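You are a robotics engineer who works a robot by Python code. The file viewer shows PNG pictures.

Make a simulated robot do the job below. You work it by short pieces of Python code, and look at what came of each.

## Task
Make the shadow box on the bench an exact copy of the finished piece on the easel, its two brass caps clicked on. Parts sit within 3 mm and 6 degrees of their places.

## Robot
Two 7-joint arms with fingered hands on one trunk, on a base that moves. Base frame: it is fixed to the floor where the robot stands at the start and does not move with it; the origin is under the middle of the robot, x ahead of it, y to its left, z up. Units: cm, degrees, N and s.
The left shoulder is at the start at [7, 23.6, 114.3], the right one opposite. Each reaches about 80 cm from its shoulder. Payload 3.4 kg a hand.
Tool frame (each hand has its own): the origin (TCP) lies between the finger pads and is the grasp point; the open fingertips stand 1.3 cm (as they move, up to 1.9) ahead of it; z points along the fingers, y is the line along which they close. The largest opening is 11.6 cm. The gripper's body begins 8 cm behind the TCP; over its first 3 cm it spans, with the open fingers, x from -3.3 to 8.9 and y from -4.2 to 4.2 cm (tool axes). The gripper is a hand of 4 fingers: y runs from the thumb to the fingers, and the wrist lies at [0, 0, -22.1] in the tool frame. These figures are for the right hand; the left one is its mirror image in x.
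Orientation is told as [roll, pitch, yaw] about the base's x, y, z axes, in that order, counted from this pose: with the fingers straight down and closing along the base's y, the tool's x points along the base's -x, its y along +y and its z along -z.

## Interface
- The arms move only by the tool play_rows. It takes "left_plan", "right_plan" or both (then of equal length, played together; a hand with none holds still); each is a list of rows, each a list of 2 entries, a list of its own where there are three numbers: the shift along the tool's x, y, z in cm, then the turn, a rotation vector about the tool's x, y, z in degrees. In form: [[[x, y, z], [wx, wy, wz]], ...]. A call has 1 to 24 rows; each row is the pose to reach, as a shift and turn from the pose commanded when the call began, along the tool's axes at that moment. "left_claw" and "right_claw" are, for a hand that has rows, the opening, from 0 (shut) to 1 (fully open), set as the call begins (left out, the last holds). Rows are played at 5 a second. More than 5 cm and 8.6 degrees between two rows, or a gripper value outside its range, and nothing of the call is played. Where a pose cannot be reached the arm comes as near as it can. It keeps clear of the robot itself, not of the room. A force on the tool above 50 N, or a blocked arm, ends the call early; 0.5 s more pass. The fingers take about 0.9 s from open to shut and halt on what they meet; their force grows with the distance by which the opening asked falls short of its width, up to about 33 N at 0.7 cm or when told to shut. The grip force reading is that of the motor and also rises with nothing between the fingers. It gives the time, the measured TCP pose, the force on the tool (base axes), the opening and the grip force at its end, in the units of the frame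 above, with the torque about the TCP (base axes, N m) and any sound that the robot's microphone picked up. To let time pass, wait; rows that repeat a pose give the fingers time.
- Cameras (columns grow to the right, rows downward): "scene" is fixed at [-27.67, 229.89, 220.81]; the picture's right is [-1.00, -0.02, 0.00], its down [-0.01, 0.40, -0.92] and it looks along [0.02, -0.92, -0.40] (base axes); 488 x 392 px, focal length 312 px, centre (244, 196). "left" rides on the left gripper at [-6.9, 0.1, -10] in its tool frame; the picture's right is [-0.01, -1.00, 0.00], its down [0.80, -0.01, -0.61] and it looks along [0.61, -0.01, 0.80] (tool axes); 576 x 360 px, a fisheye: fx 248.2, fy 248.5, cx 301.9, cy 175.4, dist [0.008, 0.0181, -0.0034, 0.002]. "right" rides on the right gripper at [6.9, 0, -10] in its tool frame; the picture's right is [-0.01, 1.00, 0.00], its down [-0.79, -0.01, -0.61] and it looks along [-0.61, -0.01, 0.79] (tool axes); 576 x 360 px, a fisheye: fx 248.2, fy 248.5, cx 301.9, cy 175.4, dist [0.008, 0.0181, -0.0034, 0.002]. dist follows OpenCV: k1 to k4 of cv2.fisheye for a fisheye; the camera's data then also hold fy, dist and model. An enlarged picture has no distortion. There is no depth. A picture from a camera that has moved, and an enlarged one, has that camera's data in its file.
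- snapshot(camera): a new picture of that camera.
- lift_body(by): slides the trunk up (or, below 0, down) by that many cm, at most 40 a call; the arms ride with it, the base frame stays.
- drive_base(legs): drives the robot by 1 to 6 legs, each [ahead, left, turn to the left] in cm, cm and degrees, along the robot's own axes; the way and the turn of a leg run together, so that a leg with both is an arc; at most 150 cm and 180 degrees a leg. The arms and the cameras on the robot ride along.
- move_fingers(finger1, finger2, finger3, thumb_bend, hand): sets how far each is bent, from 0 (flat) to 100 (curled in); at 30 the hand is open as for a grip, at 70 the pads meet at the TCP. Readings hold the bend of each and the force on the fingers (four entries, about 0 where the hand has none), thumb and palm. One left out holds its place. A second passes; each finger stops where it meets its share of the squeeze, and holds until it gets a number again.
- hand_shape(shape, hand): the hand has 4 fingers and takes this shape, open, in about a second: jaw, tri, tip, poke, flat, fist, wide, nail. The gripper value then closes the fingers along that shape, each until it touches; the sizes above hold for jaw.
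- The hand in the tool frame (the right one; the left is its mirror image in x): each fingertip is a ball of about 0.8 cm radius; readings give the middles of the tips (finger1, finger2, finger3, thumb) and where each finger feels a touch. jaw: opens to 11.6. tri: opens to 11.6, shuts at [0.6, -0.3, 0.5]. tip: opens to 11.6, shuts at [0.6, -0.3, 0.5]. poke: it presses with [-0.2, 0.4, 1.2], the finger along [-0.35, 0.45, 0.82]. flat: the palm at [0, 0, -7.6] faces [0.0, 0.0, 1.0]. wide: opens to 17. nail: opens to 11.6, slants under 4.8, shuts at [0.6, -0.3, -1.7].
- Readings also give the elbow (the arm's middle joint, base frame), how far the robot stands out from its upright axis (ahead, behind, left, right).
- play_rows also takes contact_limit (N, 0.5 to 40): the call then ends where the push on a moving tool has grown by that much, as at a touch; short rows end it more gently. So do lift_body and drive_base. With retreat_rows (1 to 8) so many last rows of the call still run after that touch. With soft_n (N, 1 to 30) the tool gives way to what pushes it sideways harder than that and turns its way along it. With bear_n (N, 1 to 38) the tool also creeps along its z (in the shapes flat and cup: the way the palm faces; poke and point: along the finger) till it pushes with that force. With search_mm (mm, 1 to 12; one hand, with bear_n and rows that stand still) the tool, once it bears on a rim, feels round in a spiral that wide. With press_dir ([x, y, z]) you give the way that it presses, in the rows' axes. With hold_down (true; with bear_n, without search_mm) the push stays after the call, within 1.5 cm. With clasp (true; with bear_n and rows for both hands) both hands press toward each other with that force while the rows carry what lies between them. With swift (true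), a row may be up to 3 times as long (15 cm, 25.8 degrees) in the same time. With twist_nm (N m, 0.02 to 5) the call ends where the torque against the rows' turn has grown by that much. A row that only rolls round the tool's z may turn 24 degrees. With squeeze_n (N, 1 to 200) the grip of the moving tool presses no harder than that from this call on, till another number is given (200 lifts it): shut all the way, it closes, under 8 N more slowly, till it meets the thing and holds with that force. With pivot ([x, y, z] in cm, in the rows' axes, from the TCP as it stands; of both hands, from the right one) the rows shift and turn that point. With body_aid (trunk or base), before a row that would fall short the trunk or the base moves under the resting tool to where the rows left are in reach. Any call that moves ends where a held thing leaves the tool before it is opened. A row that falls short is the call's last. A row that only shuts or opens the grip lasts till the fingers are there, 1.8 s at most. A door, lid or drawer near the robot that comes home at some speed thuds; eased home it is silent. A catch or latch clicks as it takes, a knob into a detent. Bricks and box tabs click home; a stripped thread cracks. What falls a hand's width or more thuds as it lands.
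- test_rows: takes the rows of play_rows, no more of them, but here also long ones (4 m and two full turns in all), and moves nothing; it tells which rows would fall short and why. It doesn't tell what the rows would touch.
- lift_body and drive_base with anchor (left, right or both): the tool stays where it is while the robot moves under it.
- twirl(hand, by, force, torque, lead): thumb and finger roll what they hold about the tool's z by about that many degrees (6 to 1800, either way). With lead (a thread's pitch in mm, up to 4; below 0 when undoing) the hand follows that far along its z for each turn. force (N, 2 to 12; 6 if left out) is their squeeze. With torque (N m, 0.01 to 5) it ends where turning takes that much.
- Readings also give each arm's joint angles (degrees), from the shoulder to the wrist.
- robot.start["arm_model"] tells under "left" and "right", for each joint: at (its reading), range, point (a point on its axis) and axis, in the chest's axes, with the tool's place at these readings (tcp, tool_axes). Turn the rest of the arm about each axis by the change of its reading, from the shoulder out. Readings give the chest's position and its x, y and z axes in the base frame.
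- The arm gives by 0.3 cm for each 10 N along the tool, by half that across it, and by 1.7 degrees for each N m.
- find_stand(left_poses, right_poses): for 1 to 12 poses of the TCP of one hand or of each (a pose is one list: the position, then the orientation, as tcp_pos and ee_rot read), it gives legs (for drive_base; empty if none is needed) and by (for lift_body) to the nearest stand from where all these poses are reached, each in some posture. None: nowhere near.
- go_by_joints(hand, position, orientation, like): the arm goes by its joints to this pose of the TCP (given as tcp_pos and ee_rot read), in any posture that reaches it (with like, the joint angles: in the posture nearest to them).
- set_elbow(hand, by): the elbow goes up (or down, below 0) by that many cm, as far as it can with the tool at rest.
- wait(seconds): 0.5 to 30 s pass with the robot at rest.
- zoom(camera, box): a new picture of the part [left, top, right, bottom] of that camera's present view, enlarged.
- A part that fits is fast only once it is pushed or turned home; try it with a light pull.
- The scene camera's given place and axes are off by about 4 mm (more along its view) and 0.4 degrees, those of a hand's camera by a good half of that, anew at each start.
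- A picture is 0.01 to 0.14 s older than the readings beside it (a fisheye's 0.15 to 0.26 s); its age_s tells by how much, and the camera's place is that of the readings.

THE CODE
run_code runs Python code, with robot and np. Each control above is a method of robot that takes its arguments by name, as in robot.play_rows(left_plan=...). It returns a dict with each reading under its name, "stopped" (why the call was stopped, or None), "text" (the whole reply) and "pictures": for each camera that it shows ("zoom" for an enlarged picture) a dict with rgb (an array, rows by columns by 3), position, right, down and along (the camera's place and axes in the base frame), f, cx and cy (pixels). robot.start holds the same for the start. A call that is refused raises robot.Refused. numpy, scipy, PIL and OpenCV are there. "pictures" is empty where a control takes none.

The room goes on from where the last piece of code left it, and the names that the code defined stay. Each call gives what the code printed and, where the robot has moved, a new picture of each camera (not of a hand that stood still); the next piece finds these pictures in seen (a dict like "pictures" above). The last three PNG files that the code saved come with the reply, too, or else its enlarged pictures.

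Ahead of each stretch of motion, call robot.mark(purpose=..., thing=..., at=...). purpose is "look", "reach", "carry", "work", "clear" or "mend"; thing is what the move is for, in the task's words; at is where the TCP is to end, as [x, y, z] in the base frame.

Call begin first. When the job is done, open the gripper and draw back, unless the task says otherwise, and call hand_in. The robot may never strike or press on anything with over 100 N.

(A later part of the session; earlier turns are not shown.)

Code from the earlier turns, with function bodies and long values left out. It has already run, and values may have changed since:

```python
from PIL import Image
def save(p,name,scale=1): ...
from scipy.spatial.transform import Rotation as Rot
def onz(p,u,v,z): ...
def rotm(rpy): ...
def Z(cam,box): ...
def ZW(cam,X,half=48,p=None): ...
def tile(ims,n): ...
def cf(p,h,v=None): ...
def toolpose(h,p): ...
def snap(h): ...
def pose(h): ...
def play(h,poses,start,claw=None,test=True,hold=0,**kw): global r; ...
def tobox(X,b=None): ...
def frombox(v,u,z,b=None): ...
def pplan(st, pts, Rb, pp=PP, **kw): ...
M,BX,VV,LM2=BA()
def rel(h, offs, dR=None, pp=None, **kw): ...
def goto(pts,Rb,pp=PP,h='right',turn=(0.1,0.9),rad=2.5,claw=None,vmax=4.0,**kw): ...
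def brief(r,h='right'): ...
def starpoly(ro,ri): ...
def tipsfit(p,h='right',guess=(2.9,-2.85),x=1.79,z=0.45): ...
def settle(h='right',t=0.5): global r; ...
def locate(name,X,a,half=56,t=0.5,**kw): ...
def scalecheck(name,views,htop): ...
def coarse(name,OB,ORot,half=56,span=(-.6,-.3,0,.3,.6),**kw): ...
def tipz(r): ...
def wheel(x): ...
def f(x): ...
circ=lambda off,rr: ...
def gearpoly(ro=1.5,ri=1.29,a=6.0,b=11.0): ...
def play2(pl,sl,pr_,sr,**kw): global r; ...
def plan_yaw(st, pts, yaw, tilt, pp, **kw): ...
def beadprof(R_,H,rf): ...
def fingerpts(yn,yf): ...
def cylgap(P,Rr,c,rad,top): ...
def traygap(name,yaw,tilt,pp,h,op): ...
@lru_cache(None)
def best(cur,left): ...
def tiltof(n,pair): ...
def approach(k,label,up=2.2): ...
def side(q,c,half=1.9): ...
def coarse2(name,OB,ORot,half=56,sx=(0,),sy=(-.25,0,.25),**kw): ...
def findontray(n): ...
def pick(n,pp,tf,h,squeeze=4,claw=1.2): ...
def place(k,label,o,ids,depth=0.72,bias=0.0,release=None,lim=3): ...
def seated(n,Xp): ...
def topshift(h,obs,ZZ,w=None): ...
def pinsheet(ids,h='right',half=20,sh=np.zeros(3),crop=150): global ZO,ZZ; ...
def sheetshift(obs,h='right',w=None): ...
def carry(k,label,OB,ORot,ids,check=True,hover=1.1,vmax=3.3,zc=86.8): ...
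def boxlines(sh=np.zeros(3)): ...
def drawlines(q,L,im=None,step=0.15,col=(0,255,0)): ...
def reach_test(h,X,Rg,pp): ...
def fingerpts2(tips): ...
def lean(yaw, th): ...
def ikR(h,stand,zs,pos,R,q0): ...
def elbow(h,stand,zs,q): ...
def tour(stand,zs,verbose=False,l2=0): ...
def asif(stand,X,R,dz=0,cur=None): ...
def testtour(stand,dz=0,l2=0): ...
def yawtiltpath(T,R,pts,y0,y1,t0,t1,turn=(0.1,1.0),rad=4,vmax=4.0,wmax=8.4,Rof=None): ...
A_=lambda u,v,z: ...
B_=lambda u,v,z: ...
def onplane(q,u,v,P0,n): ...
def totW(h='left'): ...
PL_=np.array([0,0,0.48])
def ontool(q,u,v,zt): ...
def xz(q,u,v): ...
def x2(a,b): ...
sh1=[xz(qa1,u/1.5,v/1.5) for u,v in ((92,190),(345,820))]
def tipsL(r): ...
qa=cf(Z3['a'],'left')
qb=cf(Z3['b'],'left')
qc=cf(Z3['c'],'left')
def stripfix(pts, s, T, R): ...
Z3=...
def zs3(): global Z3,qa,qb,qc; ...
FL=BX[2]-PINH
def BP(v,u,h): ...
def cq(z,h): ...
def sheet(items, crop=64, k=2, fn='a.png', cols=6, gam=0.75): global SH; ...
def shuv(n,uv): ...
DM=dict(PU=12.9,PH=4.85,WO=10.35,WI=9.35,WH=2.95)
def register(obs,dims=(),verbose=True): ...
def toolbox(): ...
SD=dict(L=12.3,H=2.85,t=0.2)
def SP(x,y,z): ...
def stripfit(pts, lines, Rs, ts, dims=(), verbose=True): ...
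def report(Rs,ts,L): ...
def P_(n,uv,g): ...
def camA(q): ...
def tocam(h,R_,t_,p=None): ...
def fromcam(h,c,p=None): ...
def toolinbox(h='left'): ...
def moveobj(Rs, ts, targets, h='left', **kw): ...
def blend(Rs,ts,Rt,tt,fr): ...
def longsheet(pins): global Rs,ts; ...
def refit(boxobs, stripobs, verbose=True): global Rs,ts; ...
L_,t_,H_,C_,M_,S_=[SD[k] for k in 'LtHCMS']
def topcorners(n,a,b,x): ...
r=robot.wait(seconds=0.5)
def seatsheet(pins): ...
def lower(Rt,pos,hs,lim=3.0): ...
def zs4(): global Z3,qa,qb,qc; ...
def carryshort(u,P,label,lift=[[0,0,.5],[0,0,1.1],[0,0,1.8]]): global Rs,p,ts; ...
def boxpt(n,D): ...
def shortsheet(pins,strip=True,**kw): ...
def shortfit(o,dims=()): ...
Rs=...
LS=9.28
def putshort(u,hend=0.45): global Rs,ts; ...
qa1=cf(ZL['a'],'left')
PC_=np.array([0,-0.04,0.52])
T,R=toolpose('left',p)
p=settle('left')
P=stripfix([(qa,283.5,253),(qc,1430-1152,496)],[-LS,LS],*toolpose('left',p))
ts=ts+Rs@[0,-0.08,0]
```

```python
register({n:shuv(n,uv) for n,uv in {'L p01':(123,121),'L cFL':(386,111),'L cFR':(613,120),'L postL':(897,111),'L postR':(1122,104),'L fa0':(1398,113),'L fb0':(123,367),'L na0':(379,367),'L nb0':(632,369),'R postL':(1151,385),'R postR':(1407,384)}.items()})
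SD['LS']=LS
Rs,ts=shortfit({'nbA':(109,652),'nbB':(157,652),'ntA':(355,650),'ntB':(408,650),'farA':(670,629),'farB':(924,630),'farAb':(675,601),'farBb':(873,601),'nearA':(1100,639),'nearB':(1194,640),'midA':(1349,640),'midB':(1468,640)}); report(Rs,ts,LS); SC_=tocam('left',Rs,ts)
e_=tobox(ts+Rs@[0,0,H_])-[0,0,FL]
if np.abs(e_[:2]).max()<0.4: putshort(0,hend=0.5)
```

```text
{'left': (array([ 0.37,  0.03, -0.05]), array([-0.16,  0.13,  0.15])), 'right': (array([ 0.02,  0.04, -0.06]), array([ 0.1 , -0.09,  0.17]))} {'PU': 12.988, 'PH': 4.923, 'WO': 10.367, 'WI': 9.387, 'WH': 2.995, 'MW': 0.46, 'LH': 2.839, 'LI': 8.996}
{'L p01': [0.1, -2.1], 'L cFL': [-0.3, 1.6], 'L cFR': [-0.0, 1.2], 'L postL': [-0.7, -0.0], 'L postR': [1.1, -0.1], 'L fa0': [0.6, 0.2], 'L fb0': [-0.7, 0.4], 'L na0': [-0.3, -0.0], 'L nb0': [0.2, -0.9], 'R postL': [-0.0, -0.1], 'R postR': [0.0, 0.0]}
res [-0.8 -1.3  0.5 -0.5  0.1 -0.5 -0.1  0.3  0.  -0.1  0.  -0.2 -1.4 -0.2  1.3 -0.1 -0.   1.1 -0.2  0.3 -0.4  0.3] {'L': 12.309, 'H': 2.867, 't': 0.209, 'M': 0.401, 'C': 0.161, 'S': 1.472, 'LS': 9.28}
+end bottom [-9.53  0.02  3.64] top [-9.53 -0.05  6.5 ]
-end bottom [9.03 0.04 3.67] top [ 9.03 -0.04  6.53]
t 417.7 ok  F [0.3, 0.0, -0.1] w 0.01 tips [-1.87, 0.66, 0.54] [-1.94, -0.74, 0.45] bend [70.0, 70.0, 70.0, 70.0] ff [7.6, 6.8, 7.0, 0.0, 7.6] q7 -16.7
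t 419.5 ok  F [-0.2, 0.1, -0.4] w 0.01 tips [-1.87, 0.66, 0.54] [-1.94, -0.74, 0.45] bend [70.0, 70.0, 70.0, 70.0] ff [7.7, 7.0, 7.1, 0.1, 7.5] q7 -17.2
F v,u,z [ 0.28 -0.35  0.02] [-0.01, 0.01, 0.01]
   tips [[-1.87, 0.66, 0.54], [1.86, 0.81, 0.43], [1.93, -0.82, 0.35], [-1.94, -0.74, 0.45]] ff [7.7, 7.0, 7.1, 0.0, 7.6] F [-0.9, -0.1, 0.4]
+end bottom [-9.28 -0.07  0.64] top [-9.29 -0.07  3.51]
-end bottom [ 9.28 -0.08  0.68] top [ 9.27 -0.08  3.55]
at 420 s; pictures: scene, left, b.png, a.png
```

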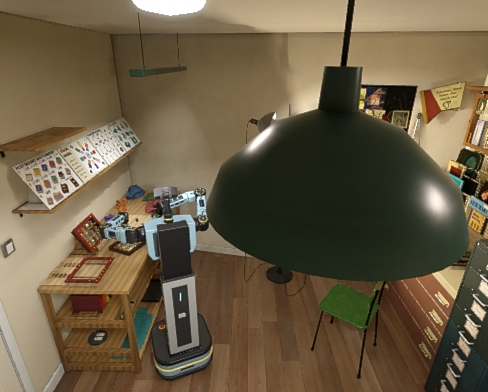

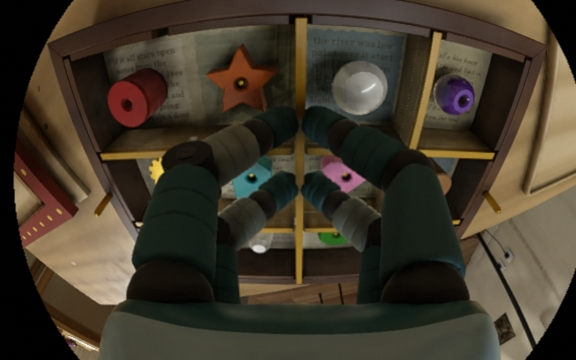

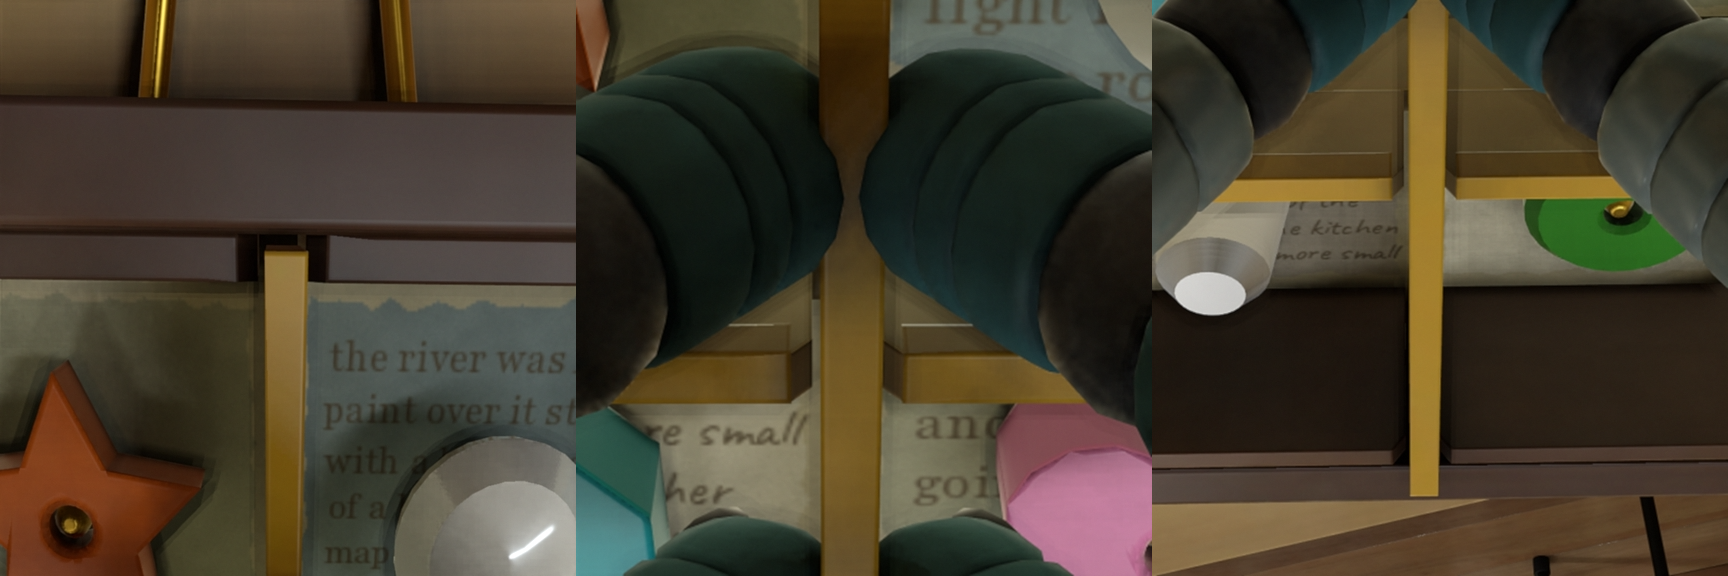

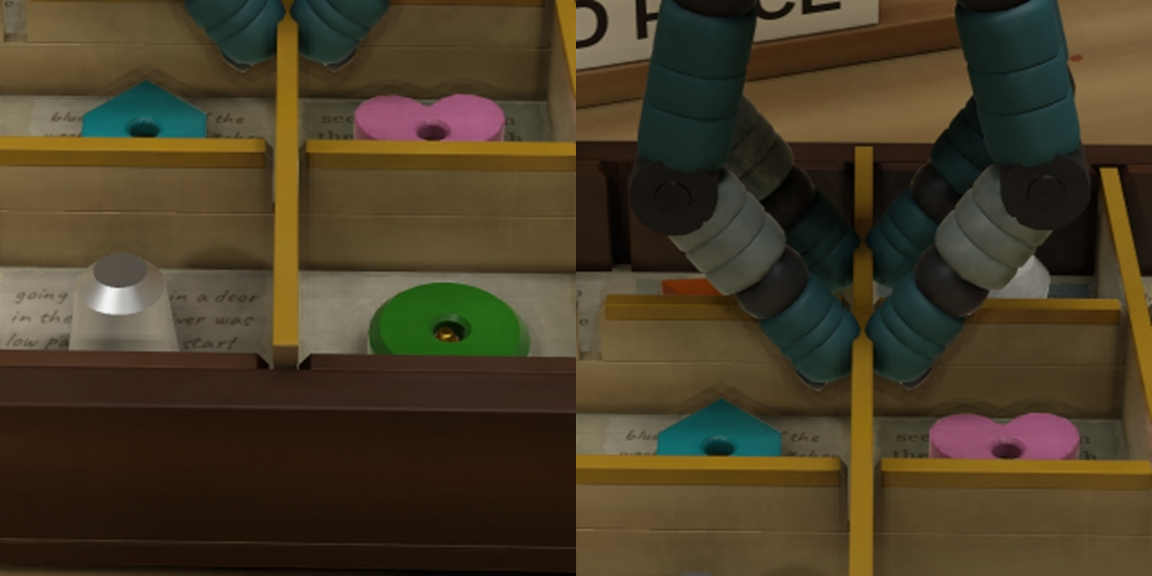

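```python
robot.mark(purpose='clear',thing='second short divider',at=[float(x) for x in pose('left')[0]])
rel('left',[[0,0,0]]*2,claw=0.95/11.6,squeeze_n=10); brief(r,'left'); p=settle('left'); tipsL(r); zs4(); Image.open('a.png').save('b.png')
pr_=snap('right'); save(tile([ZW('right',BP(v_,0,2),28,pr_)['rgb'][::-1,::-1] for v_ in (-6,5)],2),'a.png')
```

```text
t 421.2 ok  F [0.6, 0.9, -0.4] w 0.86 tips [-1.85, 1.28, 0.48] [-1.89, -1.34, 0.44] bend [67.0, 67.0, 67.0, 67.0] ff [0.0, 0.0, 0.1, 0.1, 0.0] q7 -17.2
   tips [[-1.85, 1.28, 0.48], [1.87, 1.19, 0.48], [1.92, -1.23, 0.47], [-1.89, -1.34, 0.44]] ff [0.0, 0.0, 0.1, 0.1, 0.1] F [-0.4, 0.2, -0.2]
at 422 s; pictures: scene, left, b.png, a.png
```

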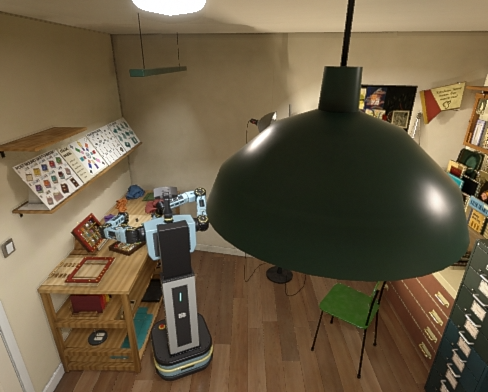

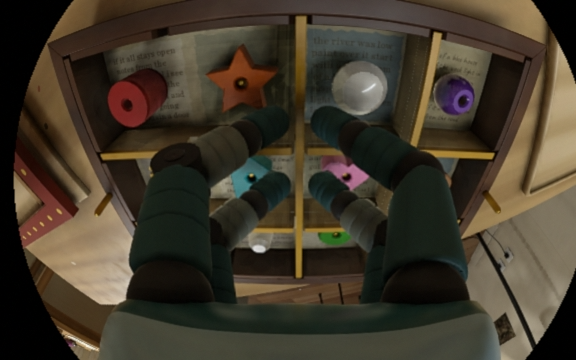

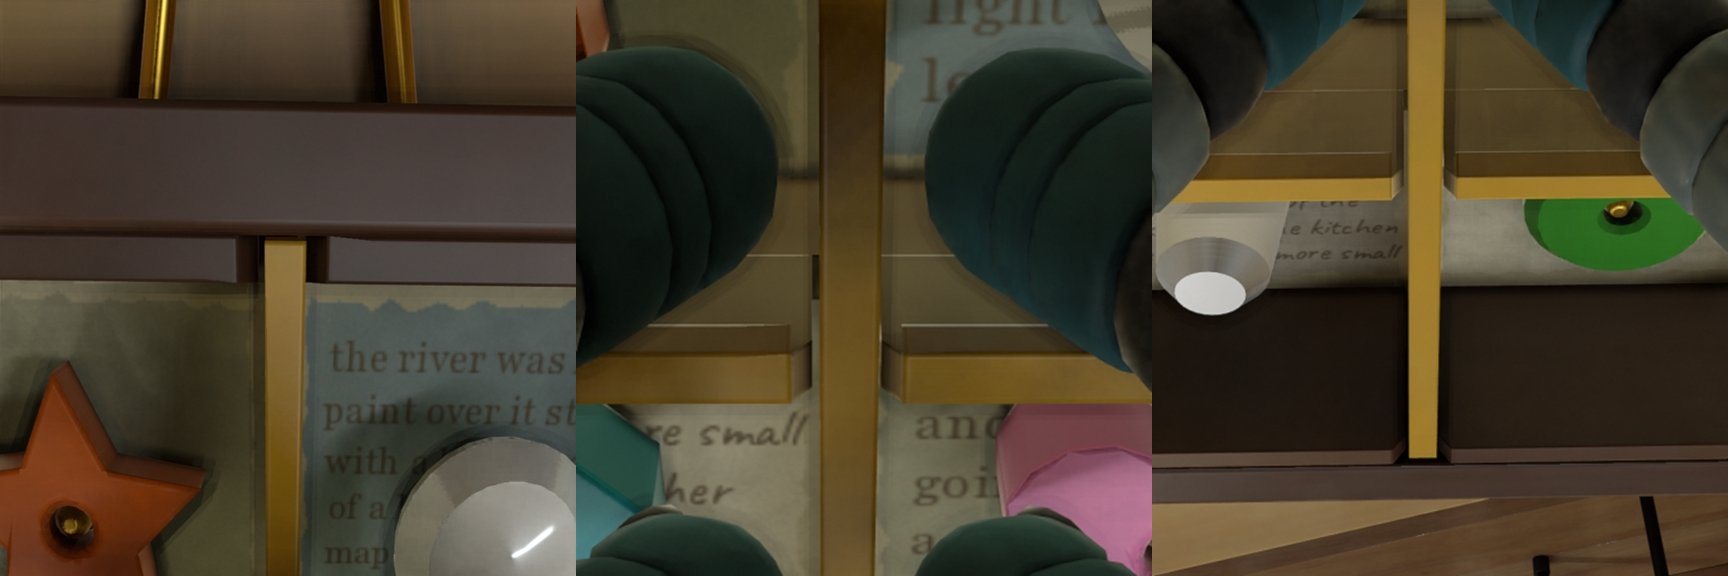

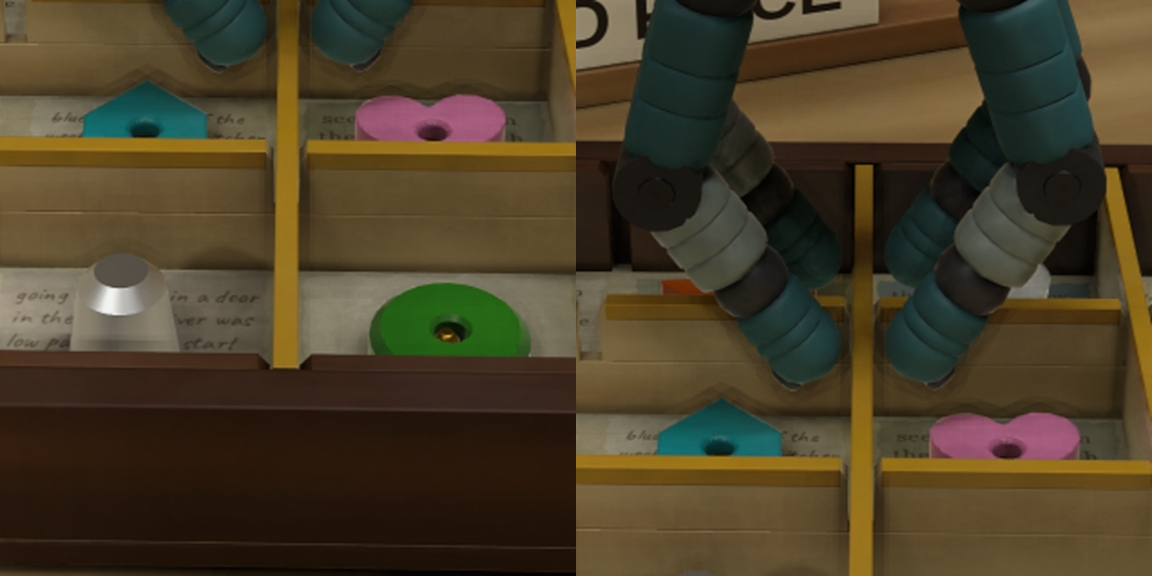

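```python
G=np.array([107.5,45.35,82.9]); Rg=lean(-90.05,24)
robot.mark(purpose='reach',thing='third short divider',at=[float(x) for x in G+[-.25,0,0]-Rg@PL_])
T,R=pose('left'); P0_=T+R@PL_
st=(T,R); ps=pplan(st,[P0_+[0,0,5.8],[77,37,89.5],G+[-4,0,6],G+[-0.9,0,3.0]],Rg,pp=PL_,turn=(0.1,0.8),rad=3.5)
play('left',ps,st); brief(r,'left'); p=settle('left'); tipsL(r); PL4=p
def zs5():
    global Z3,qa,qb,qc
    Z3={'a':Z('left',[202,0,402,24]),'b':Z('left',[262,100,342,180]),'c':Z('left',[252,195,352,295])}
    qa,qb,qc=[cf(Z3[k],'left') for k in 'abc']; save(tile([Z3[k]['rgb'] for k in 'abc'],3),'a.png')
zs5(); save(ZW('scene',G+[0,0,3],22,snap('scene')),'b.png',2)
```

```text
t 426.2 ok  F [-0.3, -0.8, 0.1] w 0.91 tips [-1.85, 1.28, 0.48] [-1.89, -1.34, 0.44] bend [67.0, 67.0, 67.0, 67.0] ff [0.0, 0.1, 0.0, 0.1, 0.0] q7 -136.3
   tips [[-1.85, 1.28, 0.48], [1.93, 1.31, 0.45], [1.94, -1.3, 0.54], [-1.89, -1.34, 0.44]] ff [0.0, 0.0, 0.0, 0.0, 0.0] F [-0.1, -0.4, 0.9]
at 427 s; pictures: scene, left, a.png, b.png
```

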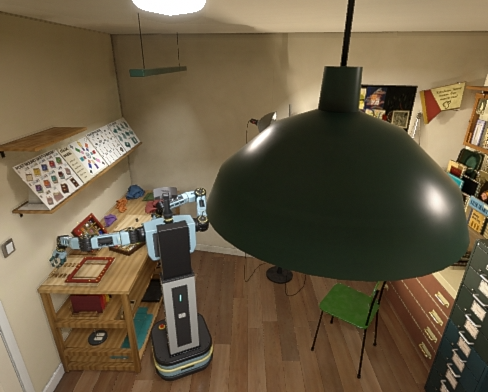

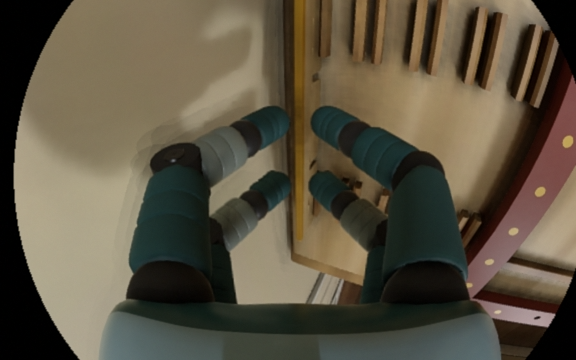

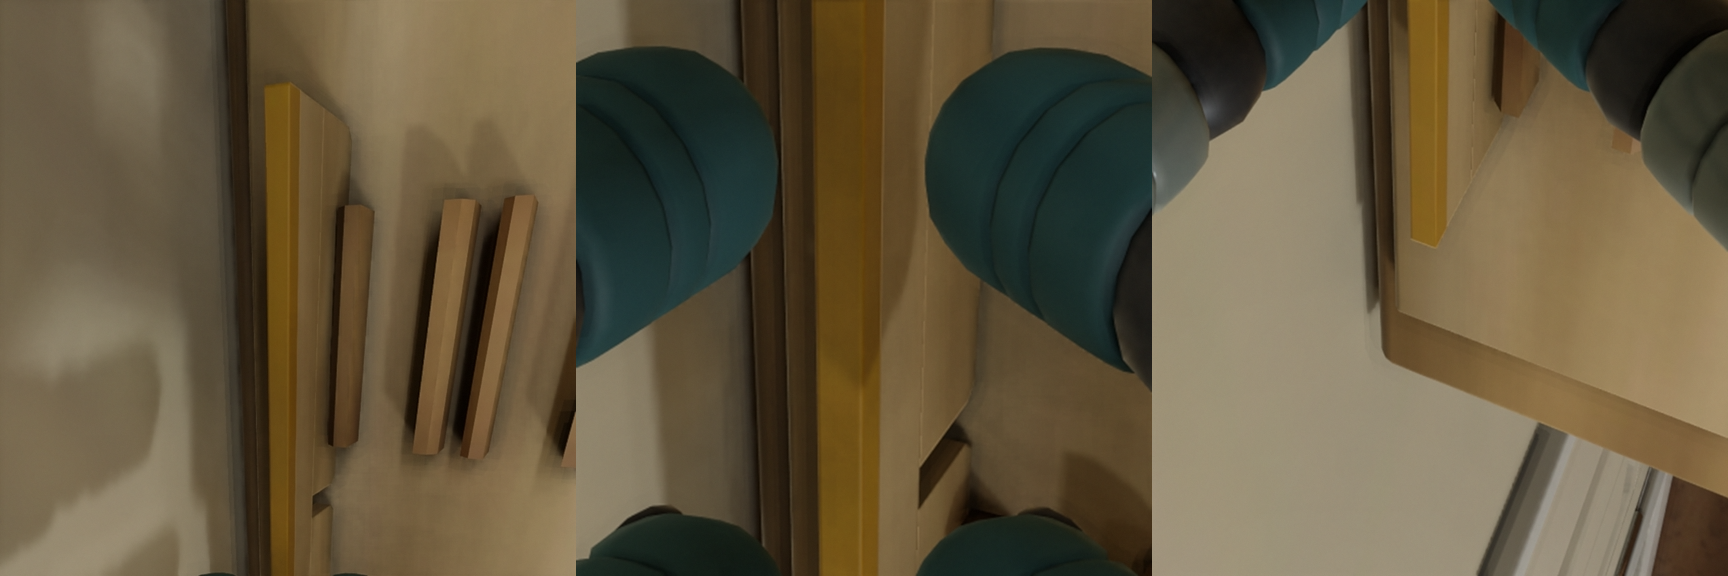

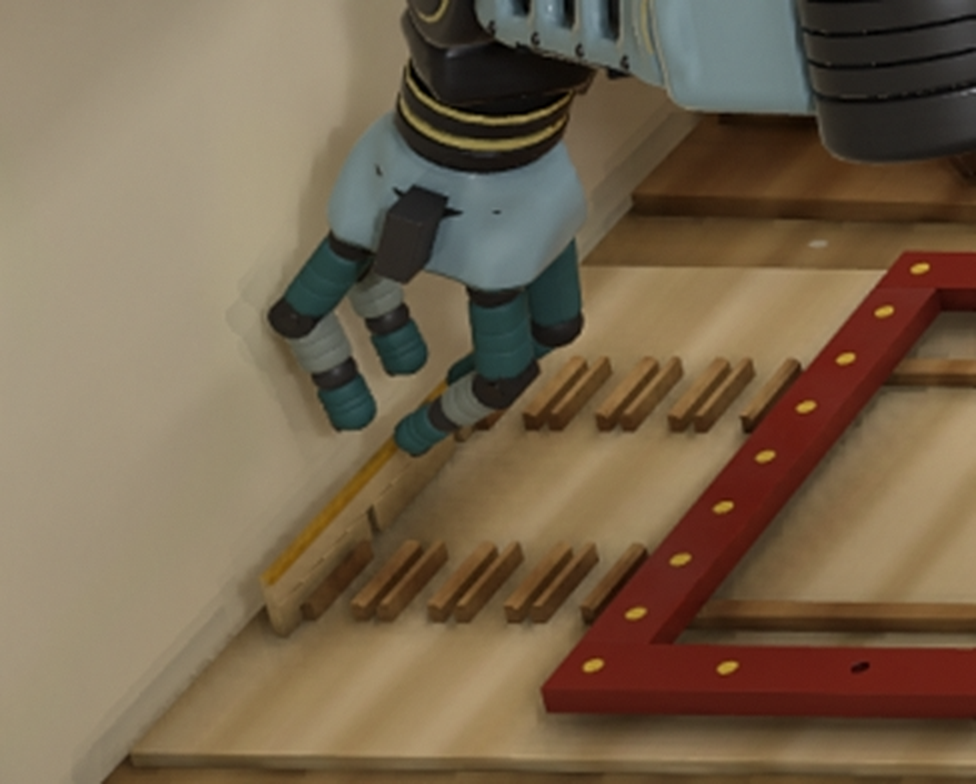

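```python
T,R=toolpose('left',p); P=stripfix([(qa,277,85),(qc,1424-1152,243)],[-LS,LS],T,R); PW=[T+R@x for x in P]; print(P,PW)
zt=np.mean([x[2] for x in PW]); print('bench edge',onz(qb,752-576,300,zt-3.45),'board edge',onz(qb,781-576,300,zt-2.87))
s3a=xz(qa1,193/1.5,389/1.5); s3b=xz(qb,843-576,300); print('S3 by stereo',x2(s3a,s3b),'shadow',[x2(a,xz(qb,u-576,v)) for a in sh1[:1] for u,v in ((653,340),(662,565))])
kn=lambda y_:T+R@[0,3.95+0.45*(y_-1.2),-3.9]; print('knuckle reaches',kn(1.3)[0]+0.95)
```

```text
[[-9.41  0.07  2.51]
 [ 9.15  0.02  2.51]] [array([107.36,  36.11,  83.77]), array([107.37,  54.67,  83.76])]
bench edge [109.98  47.97  80.31] board edge [109.34  47.52  80.89]
S3 by stereo [107.18  84.11] shadow [array([110.45,  81.66]), array([110.73,  81.41])]
knuckle reaches 109.36993964083311
at 427 s; pictures: none, as the robot has not moved
```

```python
mid_=(PW[0]+PW[1])/2; dirW=(PW[1]-PW[0])/np.linalg.norm(PW[1]-PW[0]); yw=np.degrees(np.arctan2(-dirW[1],-dirW[0])); print(mid_,yw)
Rg=lean(yw,24)
ps=[(mid_+[dx,0,dz]-Rg@PC_,Rg) for dx,dz in ((-0.35,1.5),(-0.1,0.7),(-0.1,0.0),(-0.14,-0.5),(-0.22,-0.88))]
play('left',ps,(T,R),claw=0.75/11.6,squeeze_n=10,contact_limit=3); brief(r,'left'); p=settle('left'); tipsL(r); print(r.get('left_touch'),r['left_mean force']); zs5()
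```

```text
[107.36  45.39  83.76] -90.03052215686972
t 428.6 ok  F [1.0, 0.5, -0.3] w 0.73 tips [-1.9, 1.23, 0.52] [-1.93, -1.17, 0.49] bend [67.0, 68.0, 67.0, 67.0] ff [0.1, 0.0, 0.1, 0.1, 0.0] q7 -137.6
   tips [[-1.9, 1.23, 0.52], [1.95, 1.22, 0.51], [1.91, -1.22, 0.49], [-1.93, -1.17, 0.49]] ff [0.1, 0.0, 0.1, 0.0, 0.1] F [-0.8, -0.1, 0.8]
None [0.11, -0.02, 0.0]
at 429 s; pictures: scene, left, a.png
```

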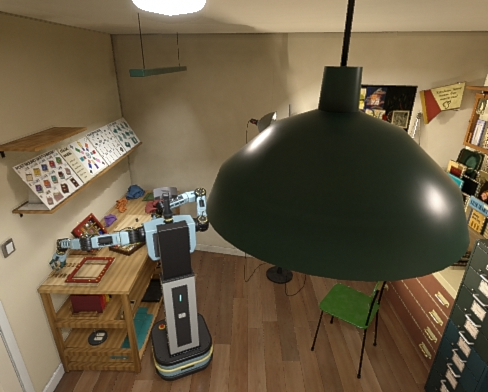

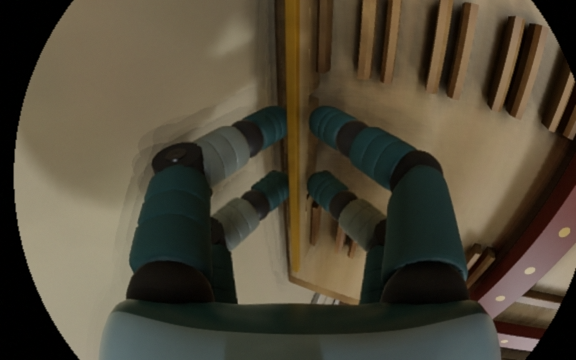

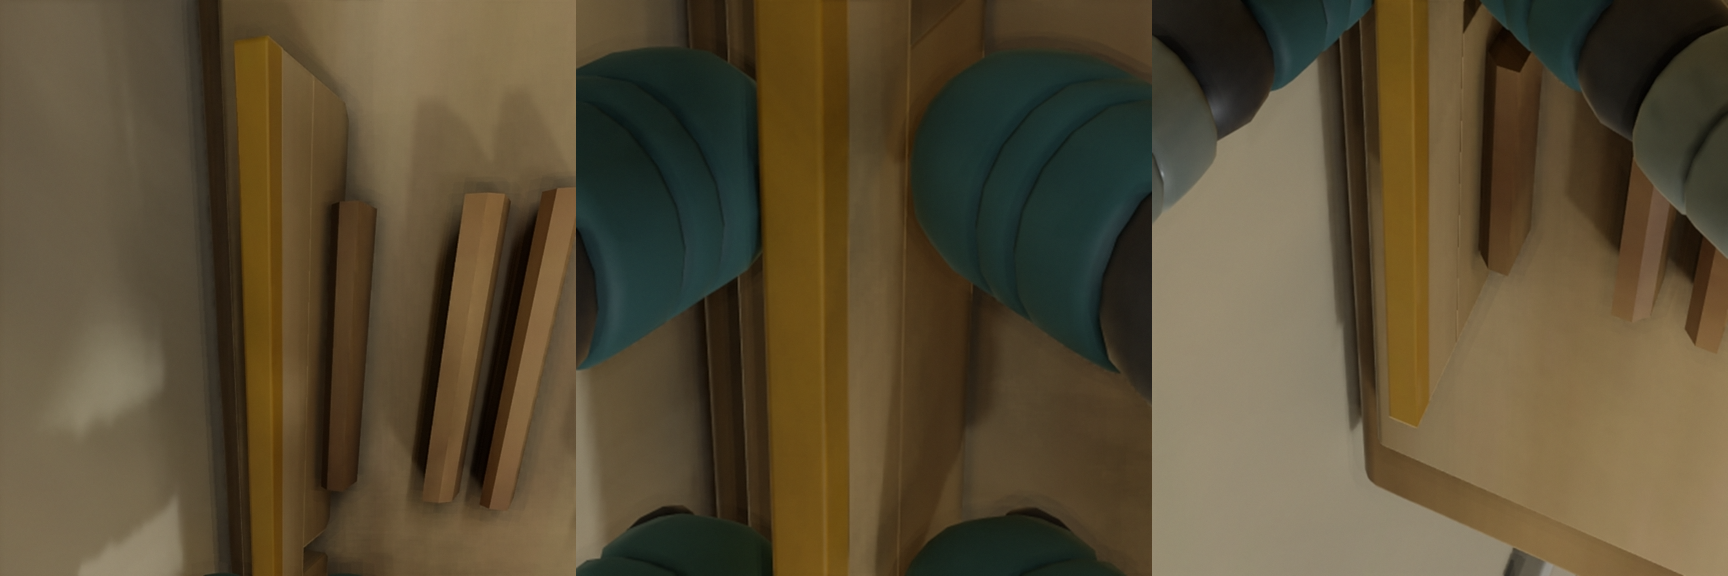

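```python
T,R=toolpose('left',p); P=stripfix([(qa,251,38),(qc,1403-1152,422)],[-LS,LS],T,R); print(P)
rel('left',[[0,0,0]]*2,claw=0.0,squeeze_n=4); brief(r,'left'); p=settle('left'); tipsL(r); print(r.get('left_touch'),r['left_mean force'],r['left_torque']); zs5()
```

```text
[[-9.17  0.31 -0.27]
 [ 9.39  0.27 -0.27]]
t 430.2 ok  F [-1.3, 0.0, 0.6] w 0.2 tips [-1.94, 0.89, 0.48] [-1.84, -0.86, 0.51] bend [70.0, 70.0, 70.0, 69.0] ff [3.3, 2.6, 3.5, 0.0, 3.5] q7 -137.6
   tips [[-1.94, 0.89, 0.48], [1.9, 0.82, 0.33], [1.97, -0.84, 0.51], [-1.84, -0.86, 0.51]] ff [3.2, 2.5, 3.5, 0.1, 3.7] F [-1.6, 0.5, 0.3]
[[-1.92, 0.22, 0.3], [1.88, 0.25, 0.17], [1.91, -0.28, 0.73], [-1.92, -0.28, 0.69]] [-1.16, 0.13, -0.4] [-0.01, 0.0, 0.0]
at 431 s; pictures: scene, left, a.png
```

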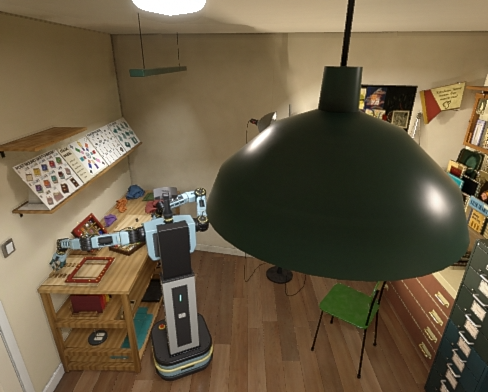

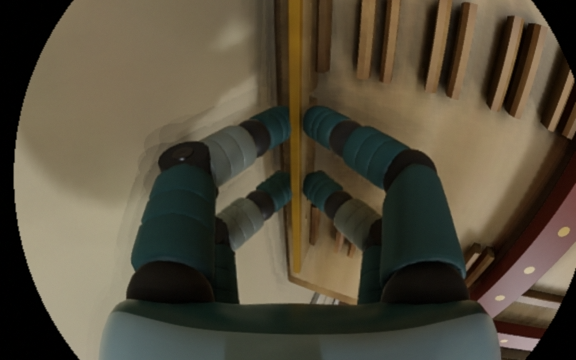

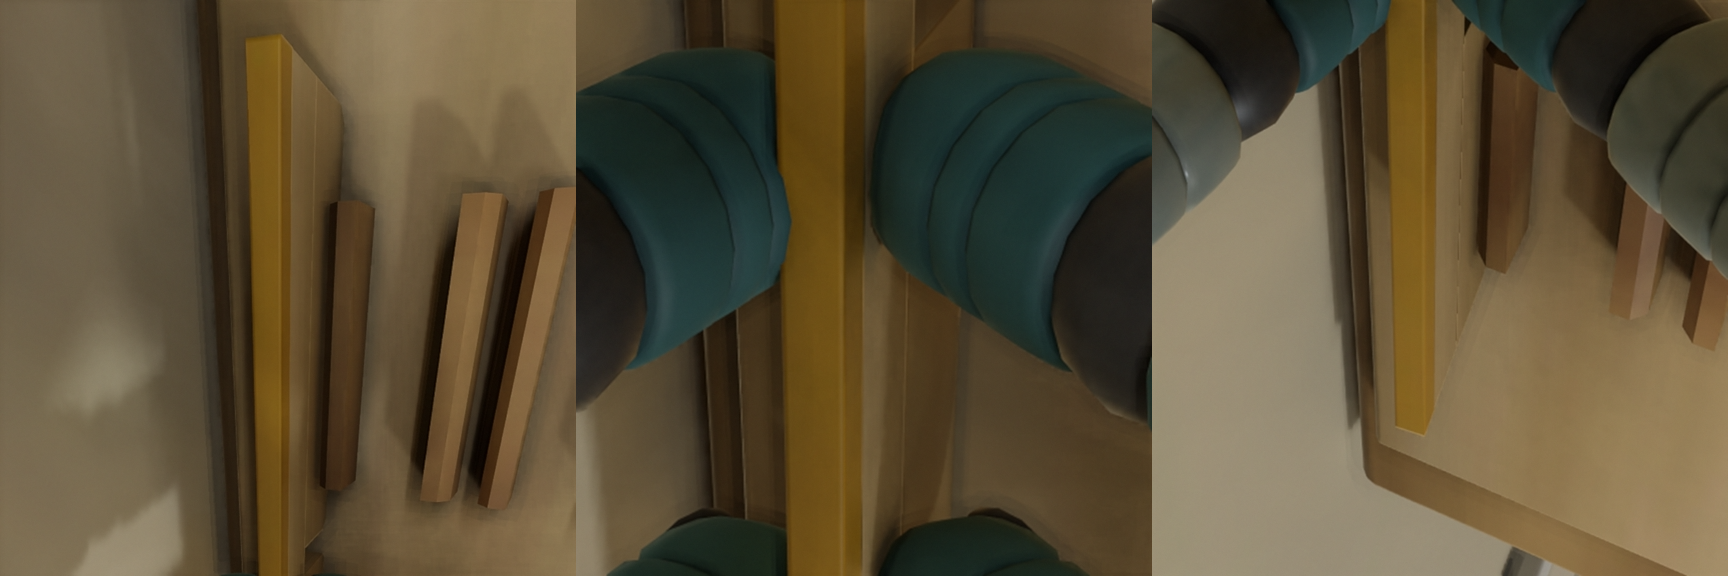

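```python
robot.mark(purpose='carry',thing='third short divider',at=[float(x) for x in frombox(0,6,83.1)])
rel('left',[[-.17,0,.3],[-.42,0,.6],[-.68,0,1.1],[-1.0,0,1.8]],contact_limit=8); brief(r,'left'); p=settle('left'); tipsL(r); print(r.get('left_touch'),r['left_mean force'],r['left_torque']); zs5()
```

```text
t 432.1 ok  F [0.1, -0.5, 0.3] w 0.18 tips [-1.86, 0.84, 0.42] [-1.84, -0.86, 0.51] bend [70.0, 70.0, 70.0, 69.0] ff [3.1, 2.8, 2.6, 0.0, 3.1] q7 -134.6
   tips [[-1.86, 0.84, 0.42], [1.96, 0.83, 0.41], [1.97, -0.84, 0.51], [-1.84, -0.86, 0.51]] ff [3.2, 2.7, 2.7, 0.1, 3.2] F [0.1, 0.1, 0.1]
[[-1.87, 0.19, 0.37], [1.97, 0.2, 0.3], [1.96, -0.27, 0.5], [-1.92, -0.19, 0.53]] [-0.14, 0.01, -0.26] [0.0, 0.0, -0.01]
at 433 s; pictures: scene, left, a.png
```

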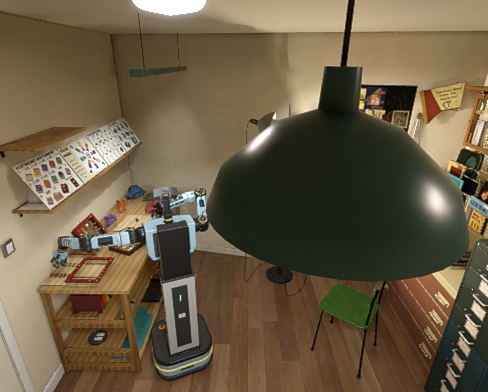

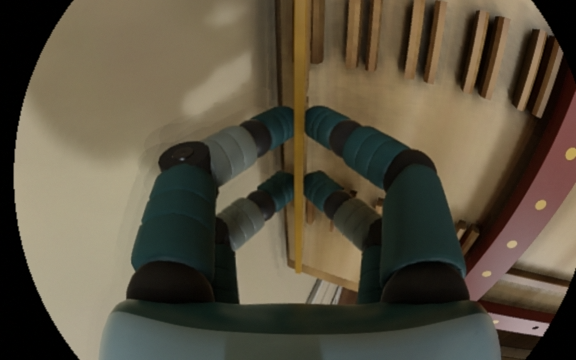

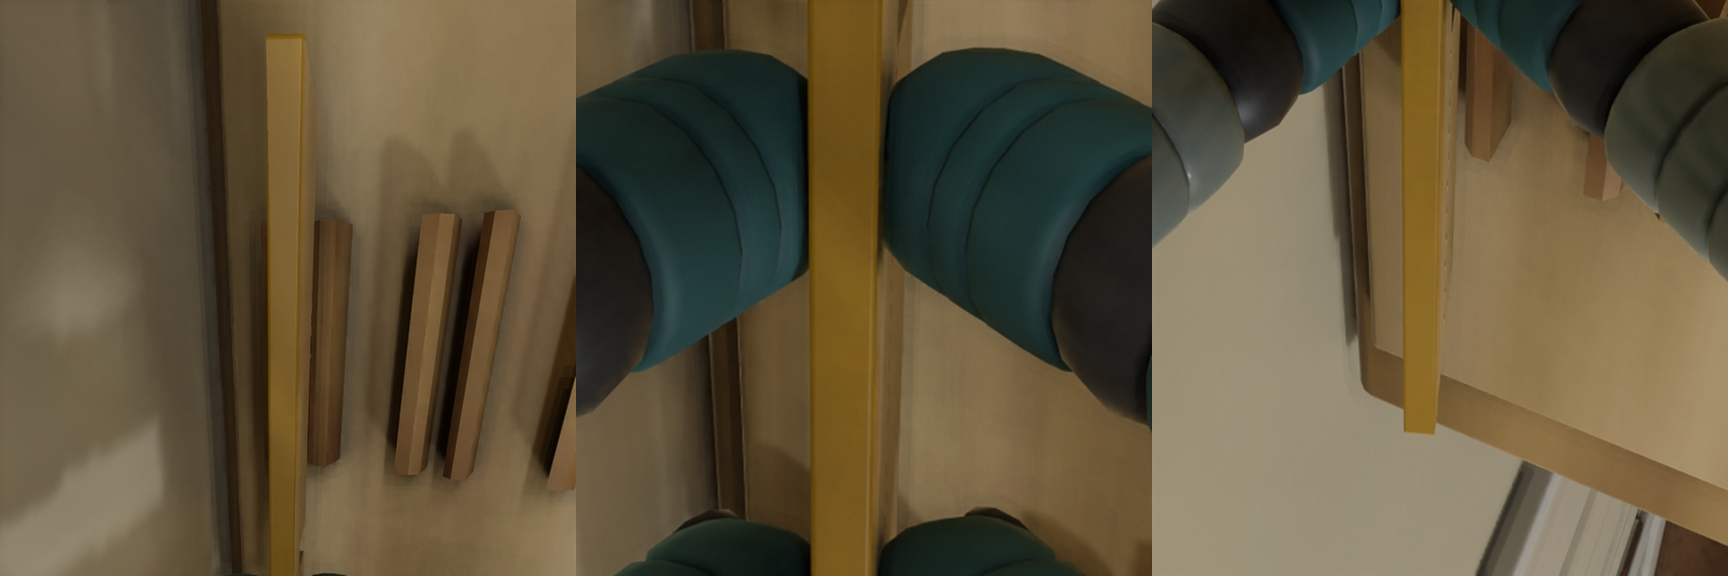

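```python
T,R=toolpose('left',p); P=stripfix([(qa,284.5,36),(qc,1419.5-1152,432)],[-LS,LS],T,R); print(P)
SB=np.array([P[:,0].mean(),-0.1,P[0,2]+2.87]); Rp=rotm([0,0,BX[3]+0.1]); Xh=frombox(0.1,6,84.7); X0=T+R@SB
goto([np.r_[X0[0]-2.5,X0[1],87.5],[77,39,87.5],frombox(0,10,87.6),Xh],Rp,pp=SB,h='left',turn=(0.15,0.85),rad=4,vmax=3.4,claw=0.0,squeeze_n=8); brief(r,'left'); p=settle('left'); tipsL(r); zs5(); Image.open('a.png').save('b.png')
Tb,Rb,_,_=toolinbox(); Rs=Rb; ts=Tb+Rb@[SB[0],0.02,P[0,2]]
def shortsheet2(pins):
    it=[('L '+n,'left',boxpt(n,DM)) for n in pins]+[('R postL','right',boxpt('postL',DM)),('R postR','right',boxpt('postR',DM)),('R nb','right',SP(LS,0,H_-0.15)),('R nt','right',SP(LS,0,0)),('R ft','right',SP(-LS,0,0)),('L near','left',SP(LS,0,0)),('L mid','left',SP(4,0,0)),('L mid2','left',SP(-5,0,0))]
    sheet(it)
shortsheet2(['p01','p10','p11','postL','postR','na6','nb6','cNL','p12','cNR'])
```

```text
[[-9.15 -0.05 -0.41]
 [ 9.41  0.05 -0.41]]
t 437.1 ok  F [0.9, 0.1, -0.6] w 0.22 tips [-1.86, 0.84, 0.42] [-1.89, -0.78, 0.44] bend [70.0, 70.0, 70.0, 69.0] ff [6.6, 6.3, 6.4, 0.0, 6.6] q7 -10.9
   tips [[-1.86, 0.84, 0.42], [1.96, 0.83, 0.41], [1.92, -0.82, 0.4], [-1.89, -0.78, 0.44]] ff [6.6, 6.2, 6.3, 0.1, 6.6] F [-0.5, -0.6, 1.1]
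L p01 [129. 127.]; L p10 [383. 127.]; L p11 [641. 128.]; L postL [896. 129.]; L postR [1152.  128.]; L na6 [1408.  129.]; L nb6 [127. 384.]; L cNL [383. 383.]; L p12 [640. 385.]; L cNR [897. 384.]; R postL [1152.  384.]; R postR [1409.  383.]; R nb [128. 641.]; R nt [385. 641.]; R ft [639. 641.]; L near [897. 640.]; L mid [1153.  639.]; L mid2 [1408.  639.];
at 438 s; pictures: scene, left, b.png, a.png
```

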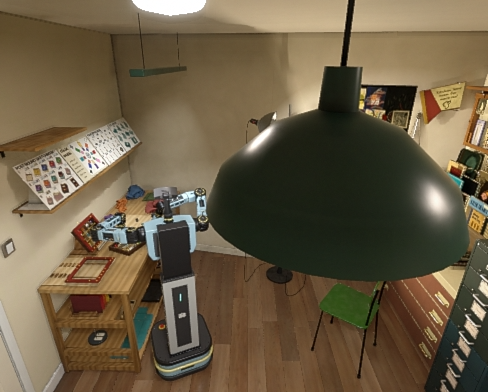

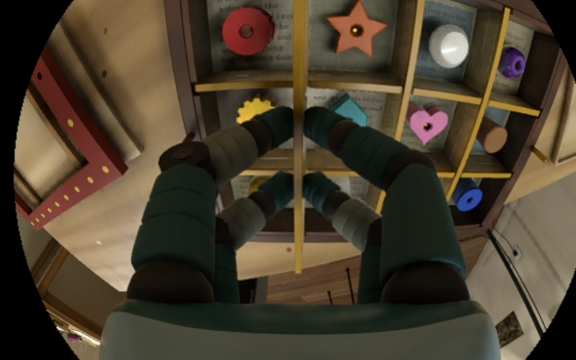

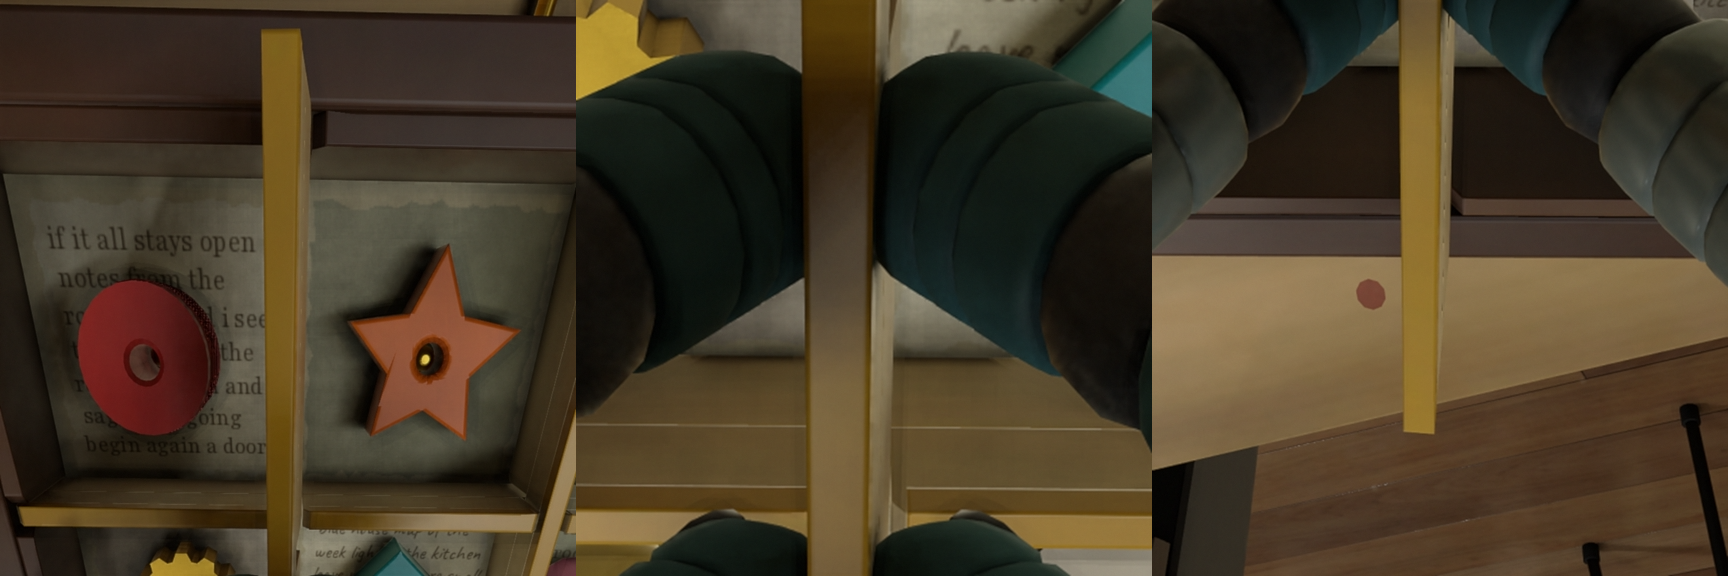

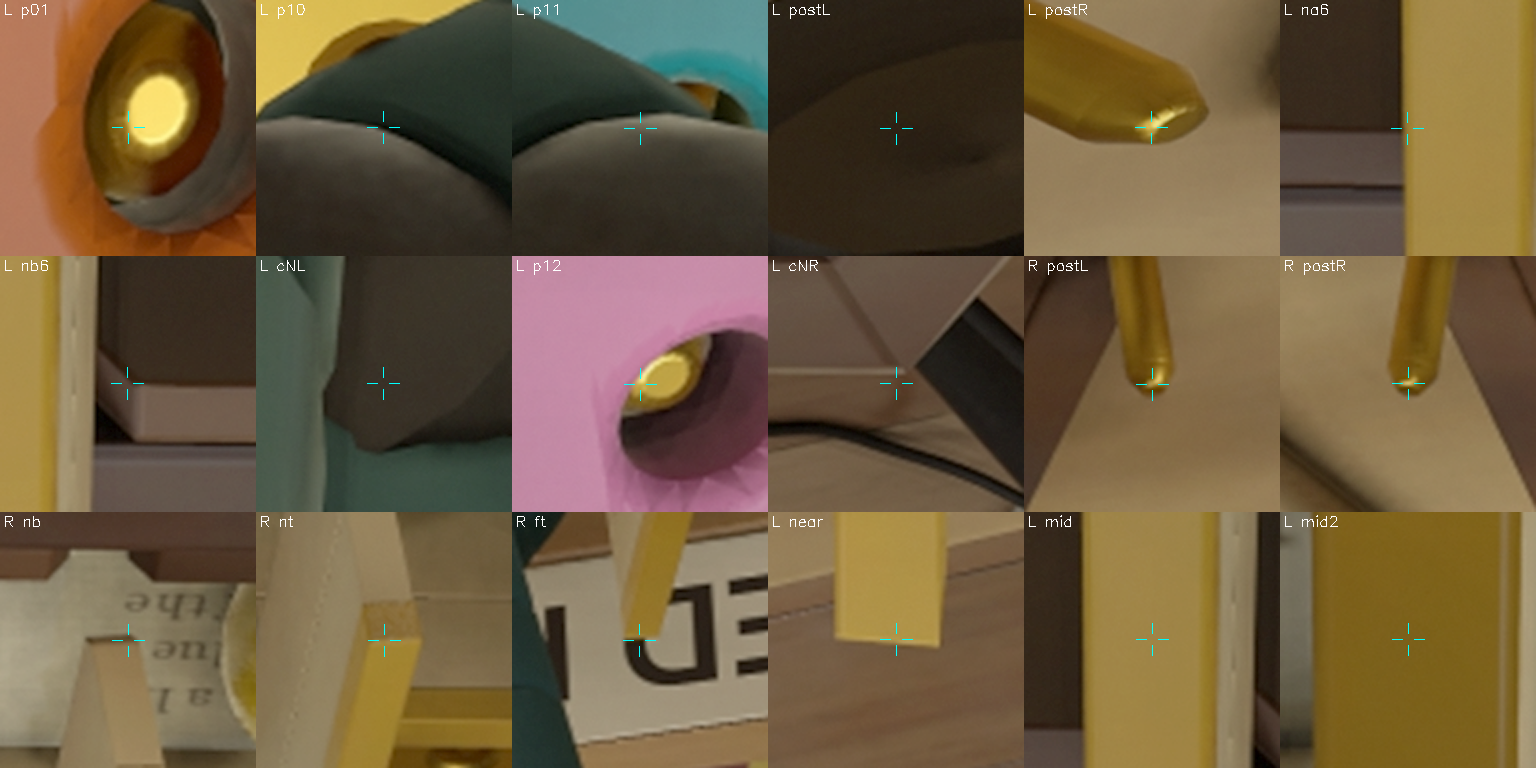

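```python
ob_={n:shuv(n,uv) for n,uv in {'L p01':(159,111),'L postR':(1177,123),'L nb6':(136,387),'L p12':(668,377),'R postL':(1152,385),'R postR':(1408,384)}.items()}; ob_['L fb6']=('left',Z3['a'],np.array([328,148.]))
register(ob_)
pts=[P_('R nb',(87,644),lambda D:[LS,-t_,H_-C_]),P_('R nb',(136,641),lambda D:[LS,t_,H_-C_]),P_('R nt',(366,639),lambda D:[LS,-t_,0]),P_('R nt',(420,636),lambda D:[LS,t_,0]),P_('R ft',(623,639),lambda D:[-LS,-t_,0]),P_('R ft',(659,637),lambda D:[-LS,t_,0]),
     P_('L near',(835,637),lambda D:[LS,t_,0]),P_('L near',(940,646),lambda D:[LS,-t_,0]),('left',Z3['a'],np.array([261,30.]),lambda D:[-LS,t_,0]),('left',Z3['a'],np.array([300,31.]),lambda D:[-LS,-t_,0])]
lines=[P_('L mid',(1084,640),lambda D:[0,t_,0]),P_('L mid',(1217,640),lambda D:[0,-t_,0]),P_('L mid',(1255,640),lambda D:[0,-t_,H_])]
Rs,ts=stripfit(pts,lines,Rs,ts); report(Rs,ts,LS); SC_=tocam('left',Rs,ts); print(Rb.T@(ts-Tb),Rot.from_matrix(Rb.T@Rs).as_rotvec(degrees=True))
```

```text
{'left': (array([0.2 , 0.15, 0.01]), array([-0.26,  0.08,  0.23])), 'right': (array([ 0.03,  0.04, -0.06]), array([ 0.11, -0.09,  0.18]))} {'PU': 12.988, 'PH': 4.923, 'WO': 10.367, 'WI': 9.387, 'WH': 2.995, 'MW': 0.46, 'LH': 2.839, 'LI': 8.996}
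{'L p01': [-0.2, -0.4], 'L postR': [-0.2, 0.7], 'L nb6': [1.5, -0.4], 'L p12': [-0.4, 0.7], 'R postL': [-0.0, -0.1], 'R postR': [0.0, 0.0], 'L fb6': [-1.0, -0.9]}
res [ 0.9 -1.3  1.2 -1.1  2.2  0.6  0.8  0.6  0.9 -0.1  0.4 -0.3  1.5  0.2  0.9 -0.1  0.3 -0.1  0.2 -1.1 -0.9  0.7 -1.4] {'L': 12.309, 'H': 2.867, 't': 0.209, 'M': 0.401, 'C': 0.161, 'S': 1.472, 'LS': 9.28}
+end bottom [-9.31  5.98  3.7 ] top [-9.34  6.22  6.56]
-end bottom [9.24 6.03 3.85] top [9.22 6.27 6.71]
[ 0.14  0.09 -0.37] [4.55 0.09 0.15]
at 438 s; pictures: none, as the robot has not moved
```

```python
putshort(6,hend=1.3)
```

```text
t 438.5 ok  F [0.9, -0.2, -0.2] w 0.22 tips [-1.86, 0.84, 0.42] [-1.89, -0.78, 0.44] bend [70.0, 70.0, 70.0, 69.0] ff [6.6, 6.4, 6.4, 0.1, 6.5] q7 -11.1
t 440.4 ok  F [0.6, 0.6, -0.2] w 0.22 tips [-1.86, 0.84, 0.42] [-1.89, -0.78, 0.44] bend [70.0, 70.0, 70.0, 69.0] ff [6.6, 6.6, 6.6, 0.1, 6.6] q7 -11.2
F v,u,z [ 0.23  0.2  -0.08] [-0.01, 0.03, 0.01]
   tips [[-1.86, 0.84, 0.42], [1.96, 0.83, 0.41], [1.98, -0.73, 0.43], [-1.89, -0.78, 0.44]] ff [6.6, 6.6, 6.6, 0.0, 6.5] F [0.1, 0.0, 0.2]
+end bottom [-9.32  5.95  1.43] top [-9.34  5.95  4.3 ]
-end bottom [9.23 5.96 1.51] top [9.22 5.95 4.38]
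at 441 s; pictures: scene, left, b.png, a.png
```

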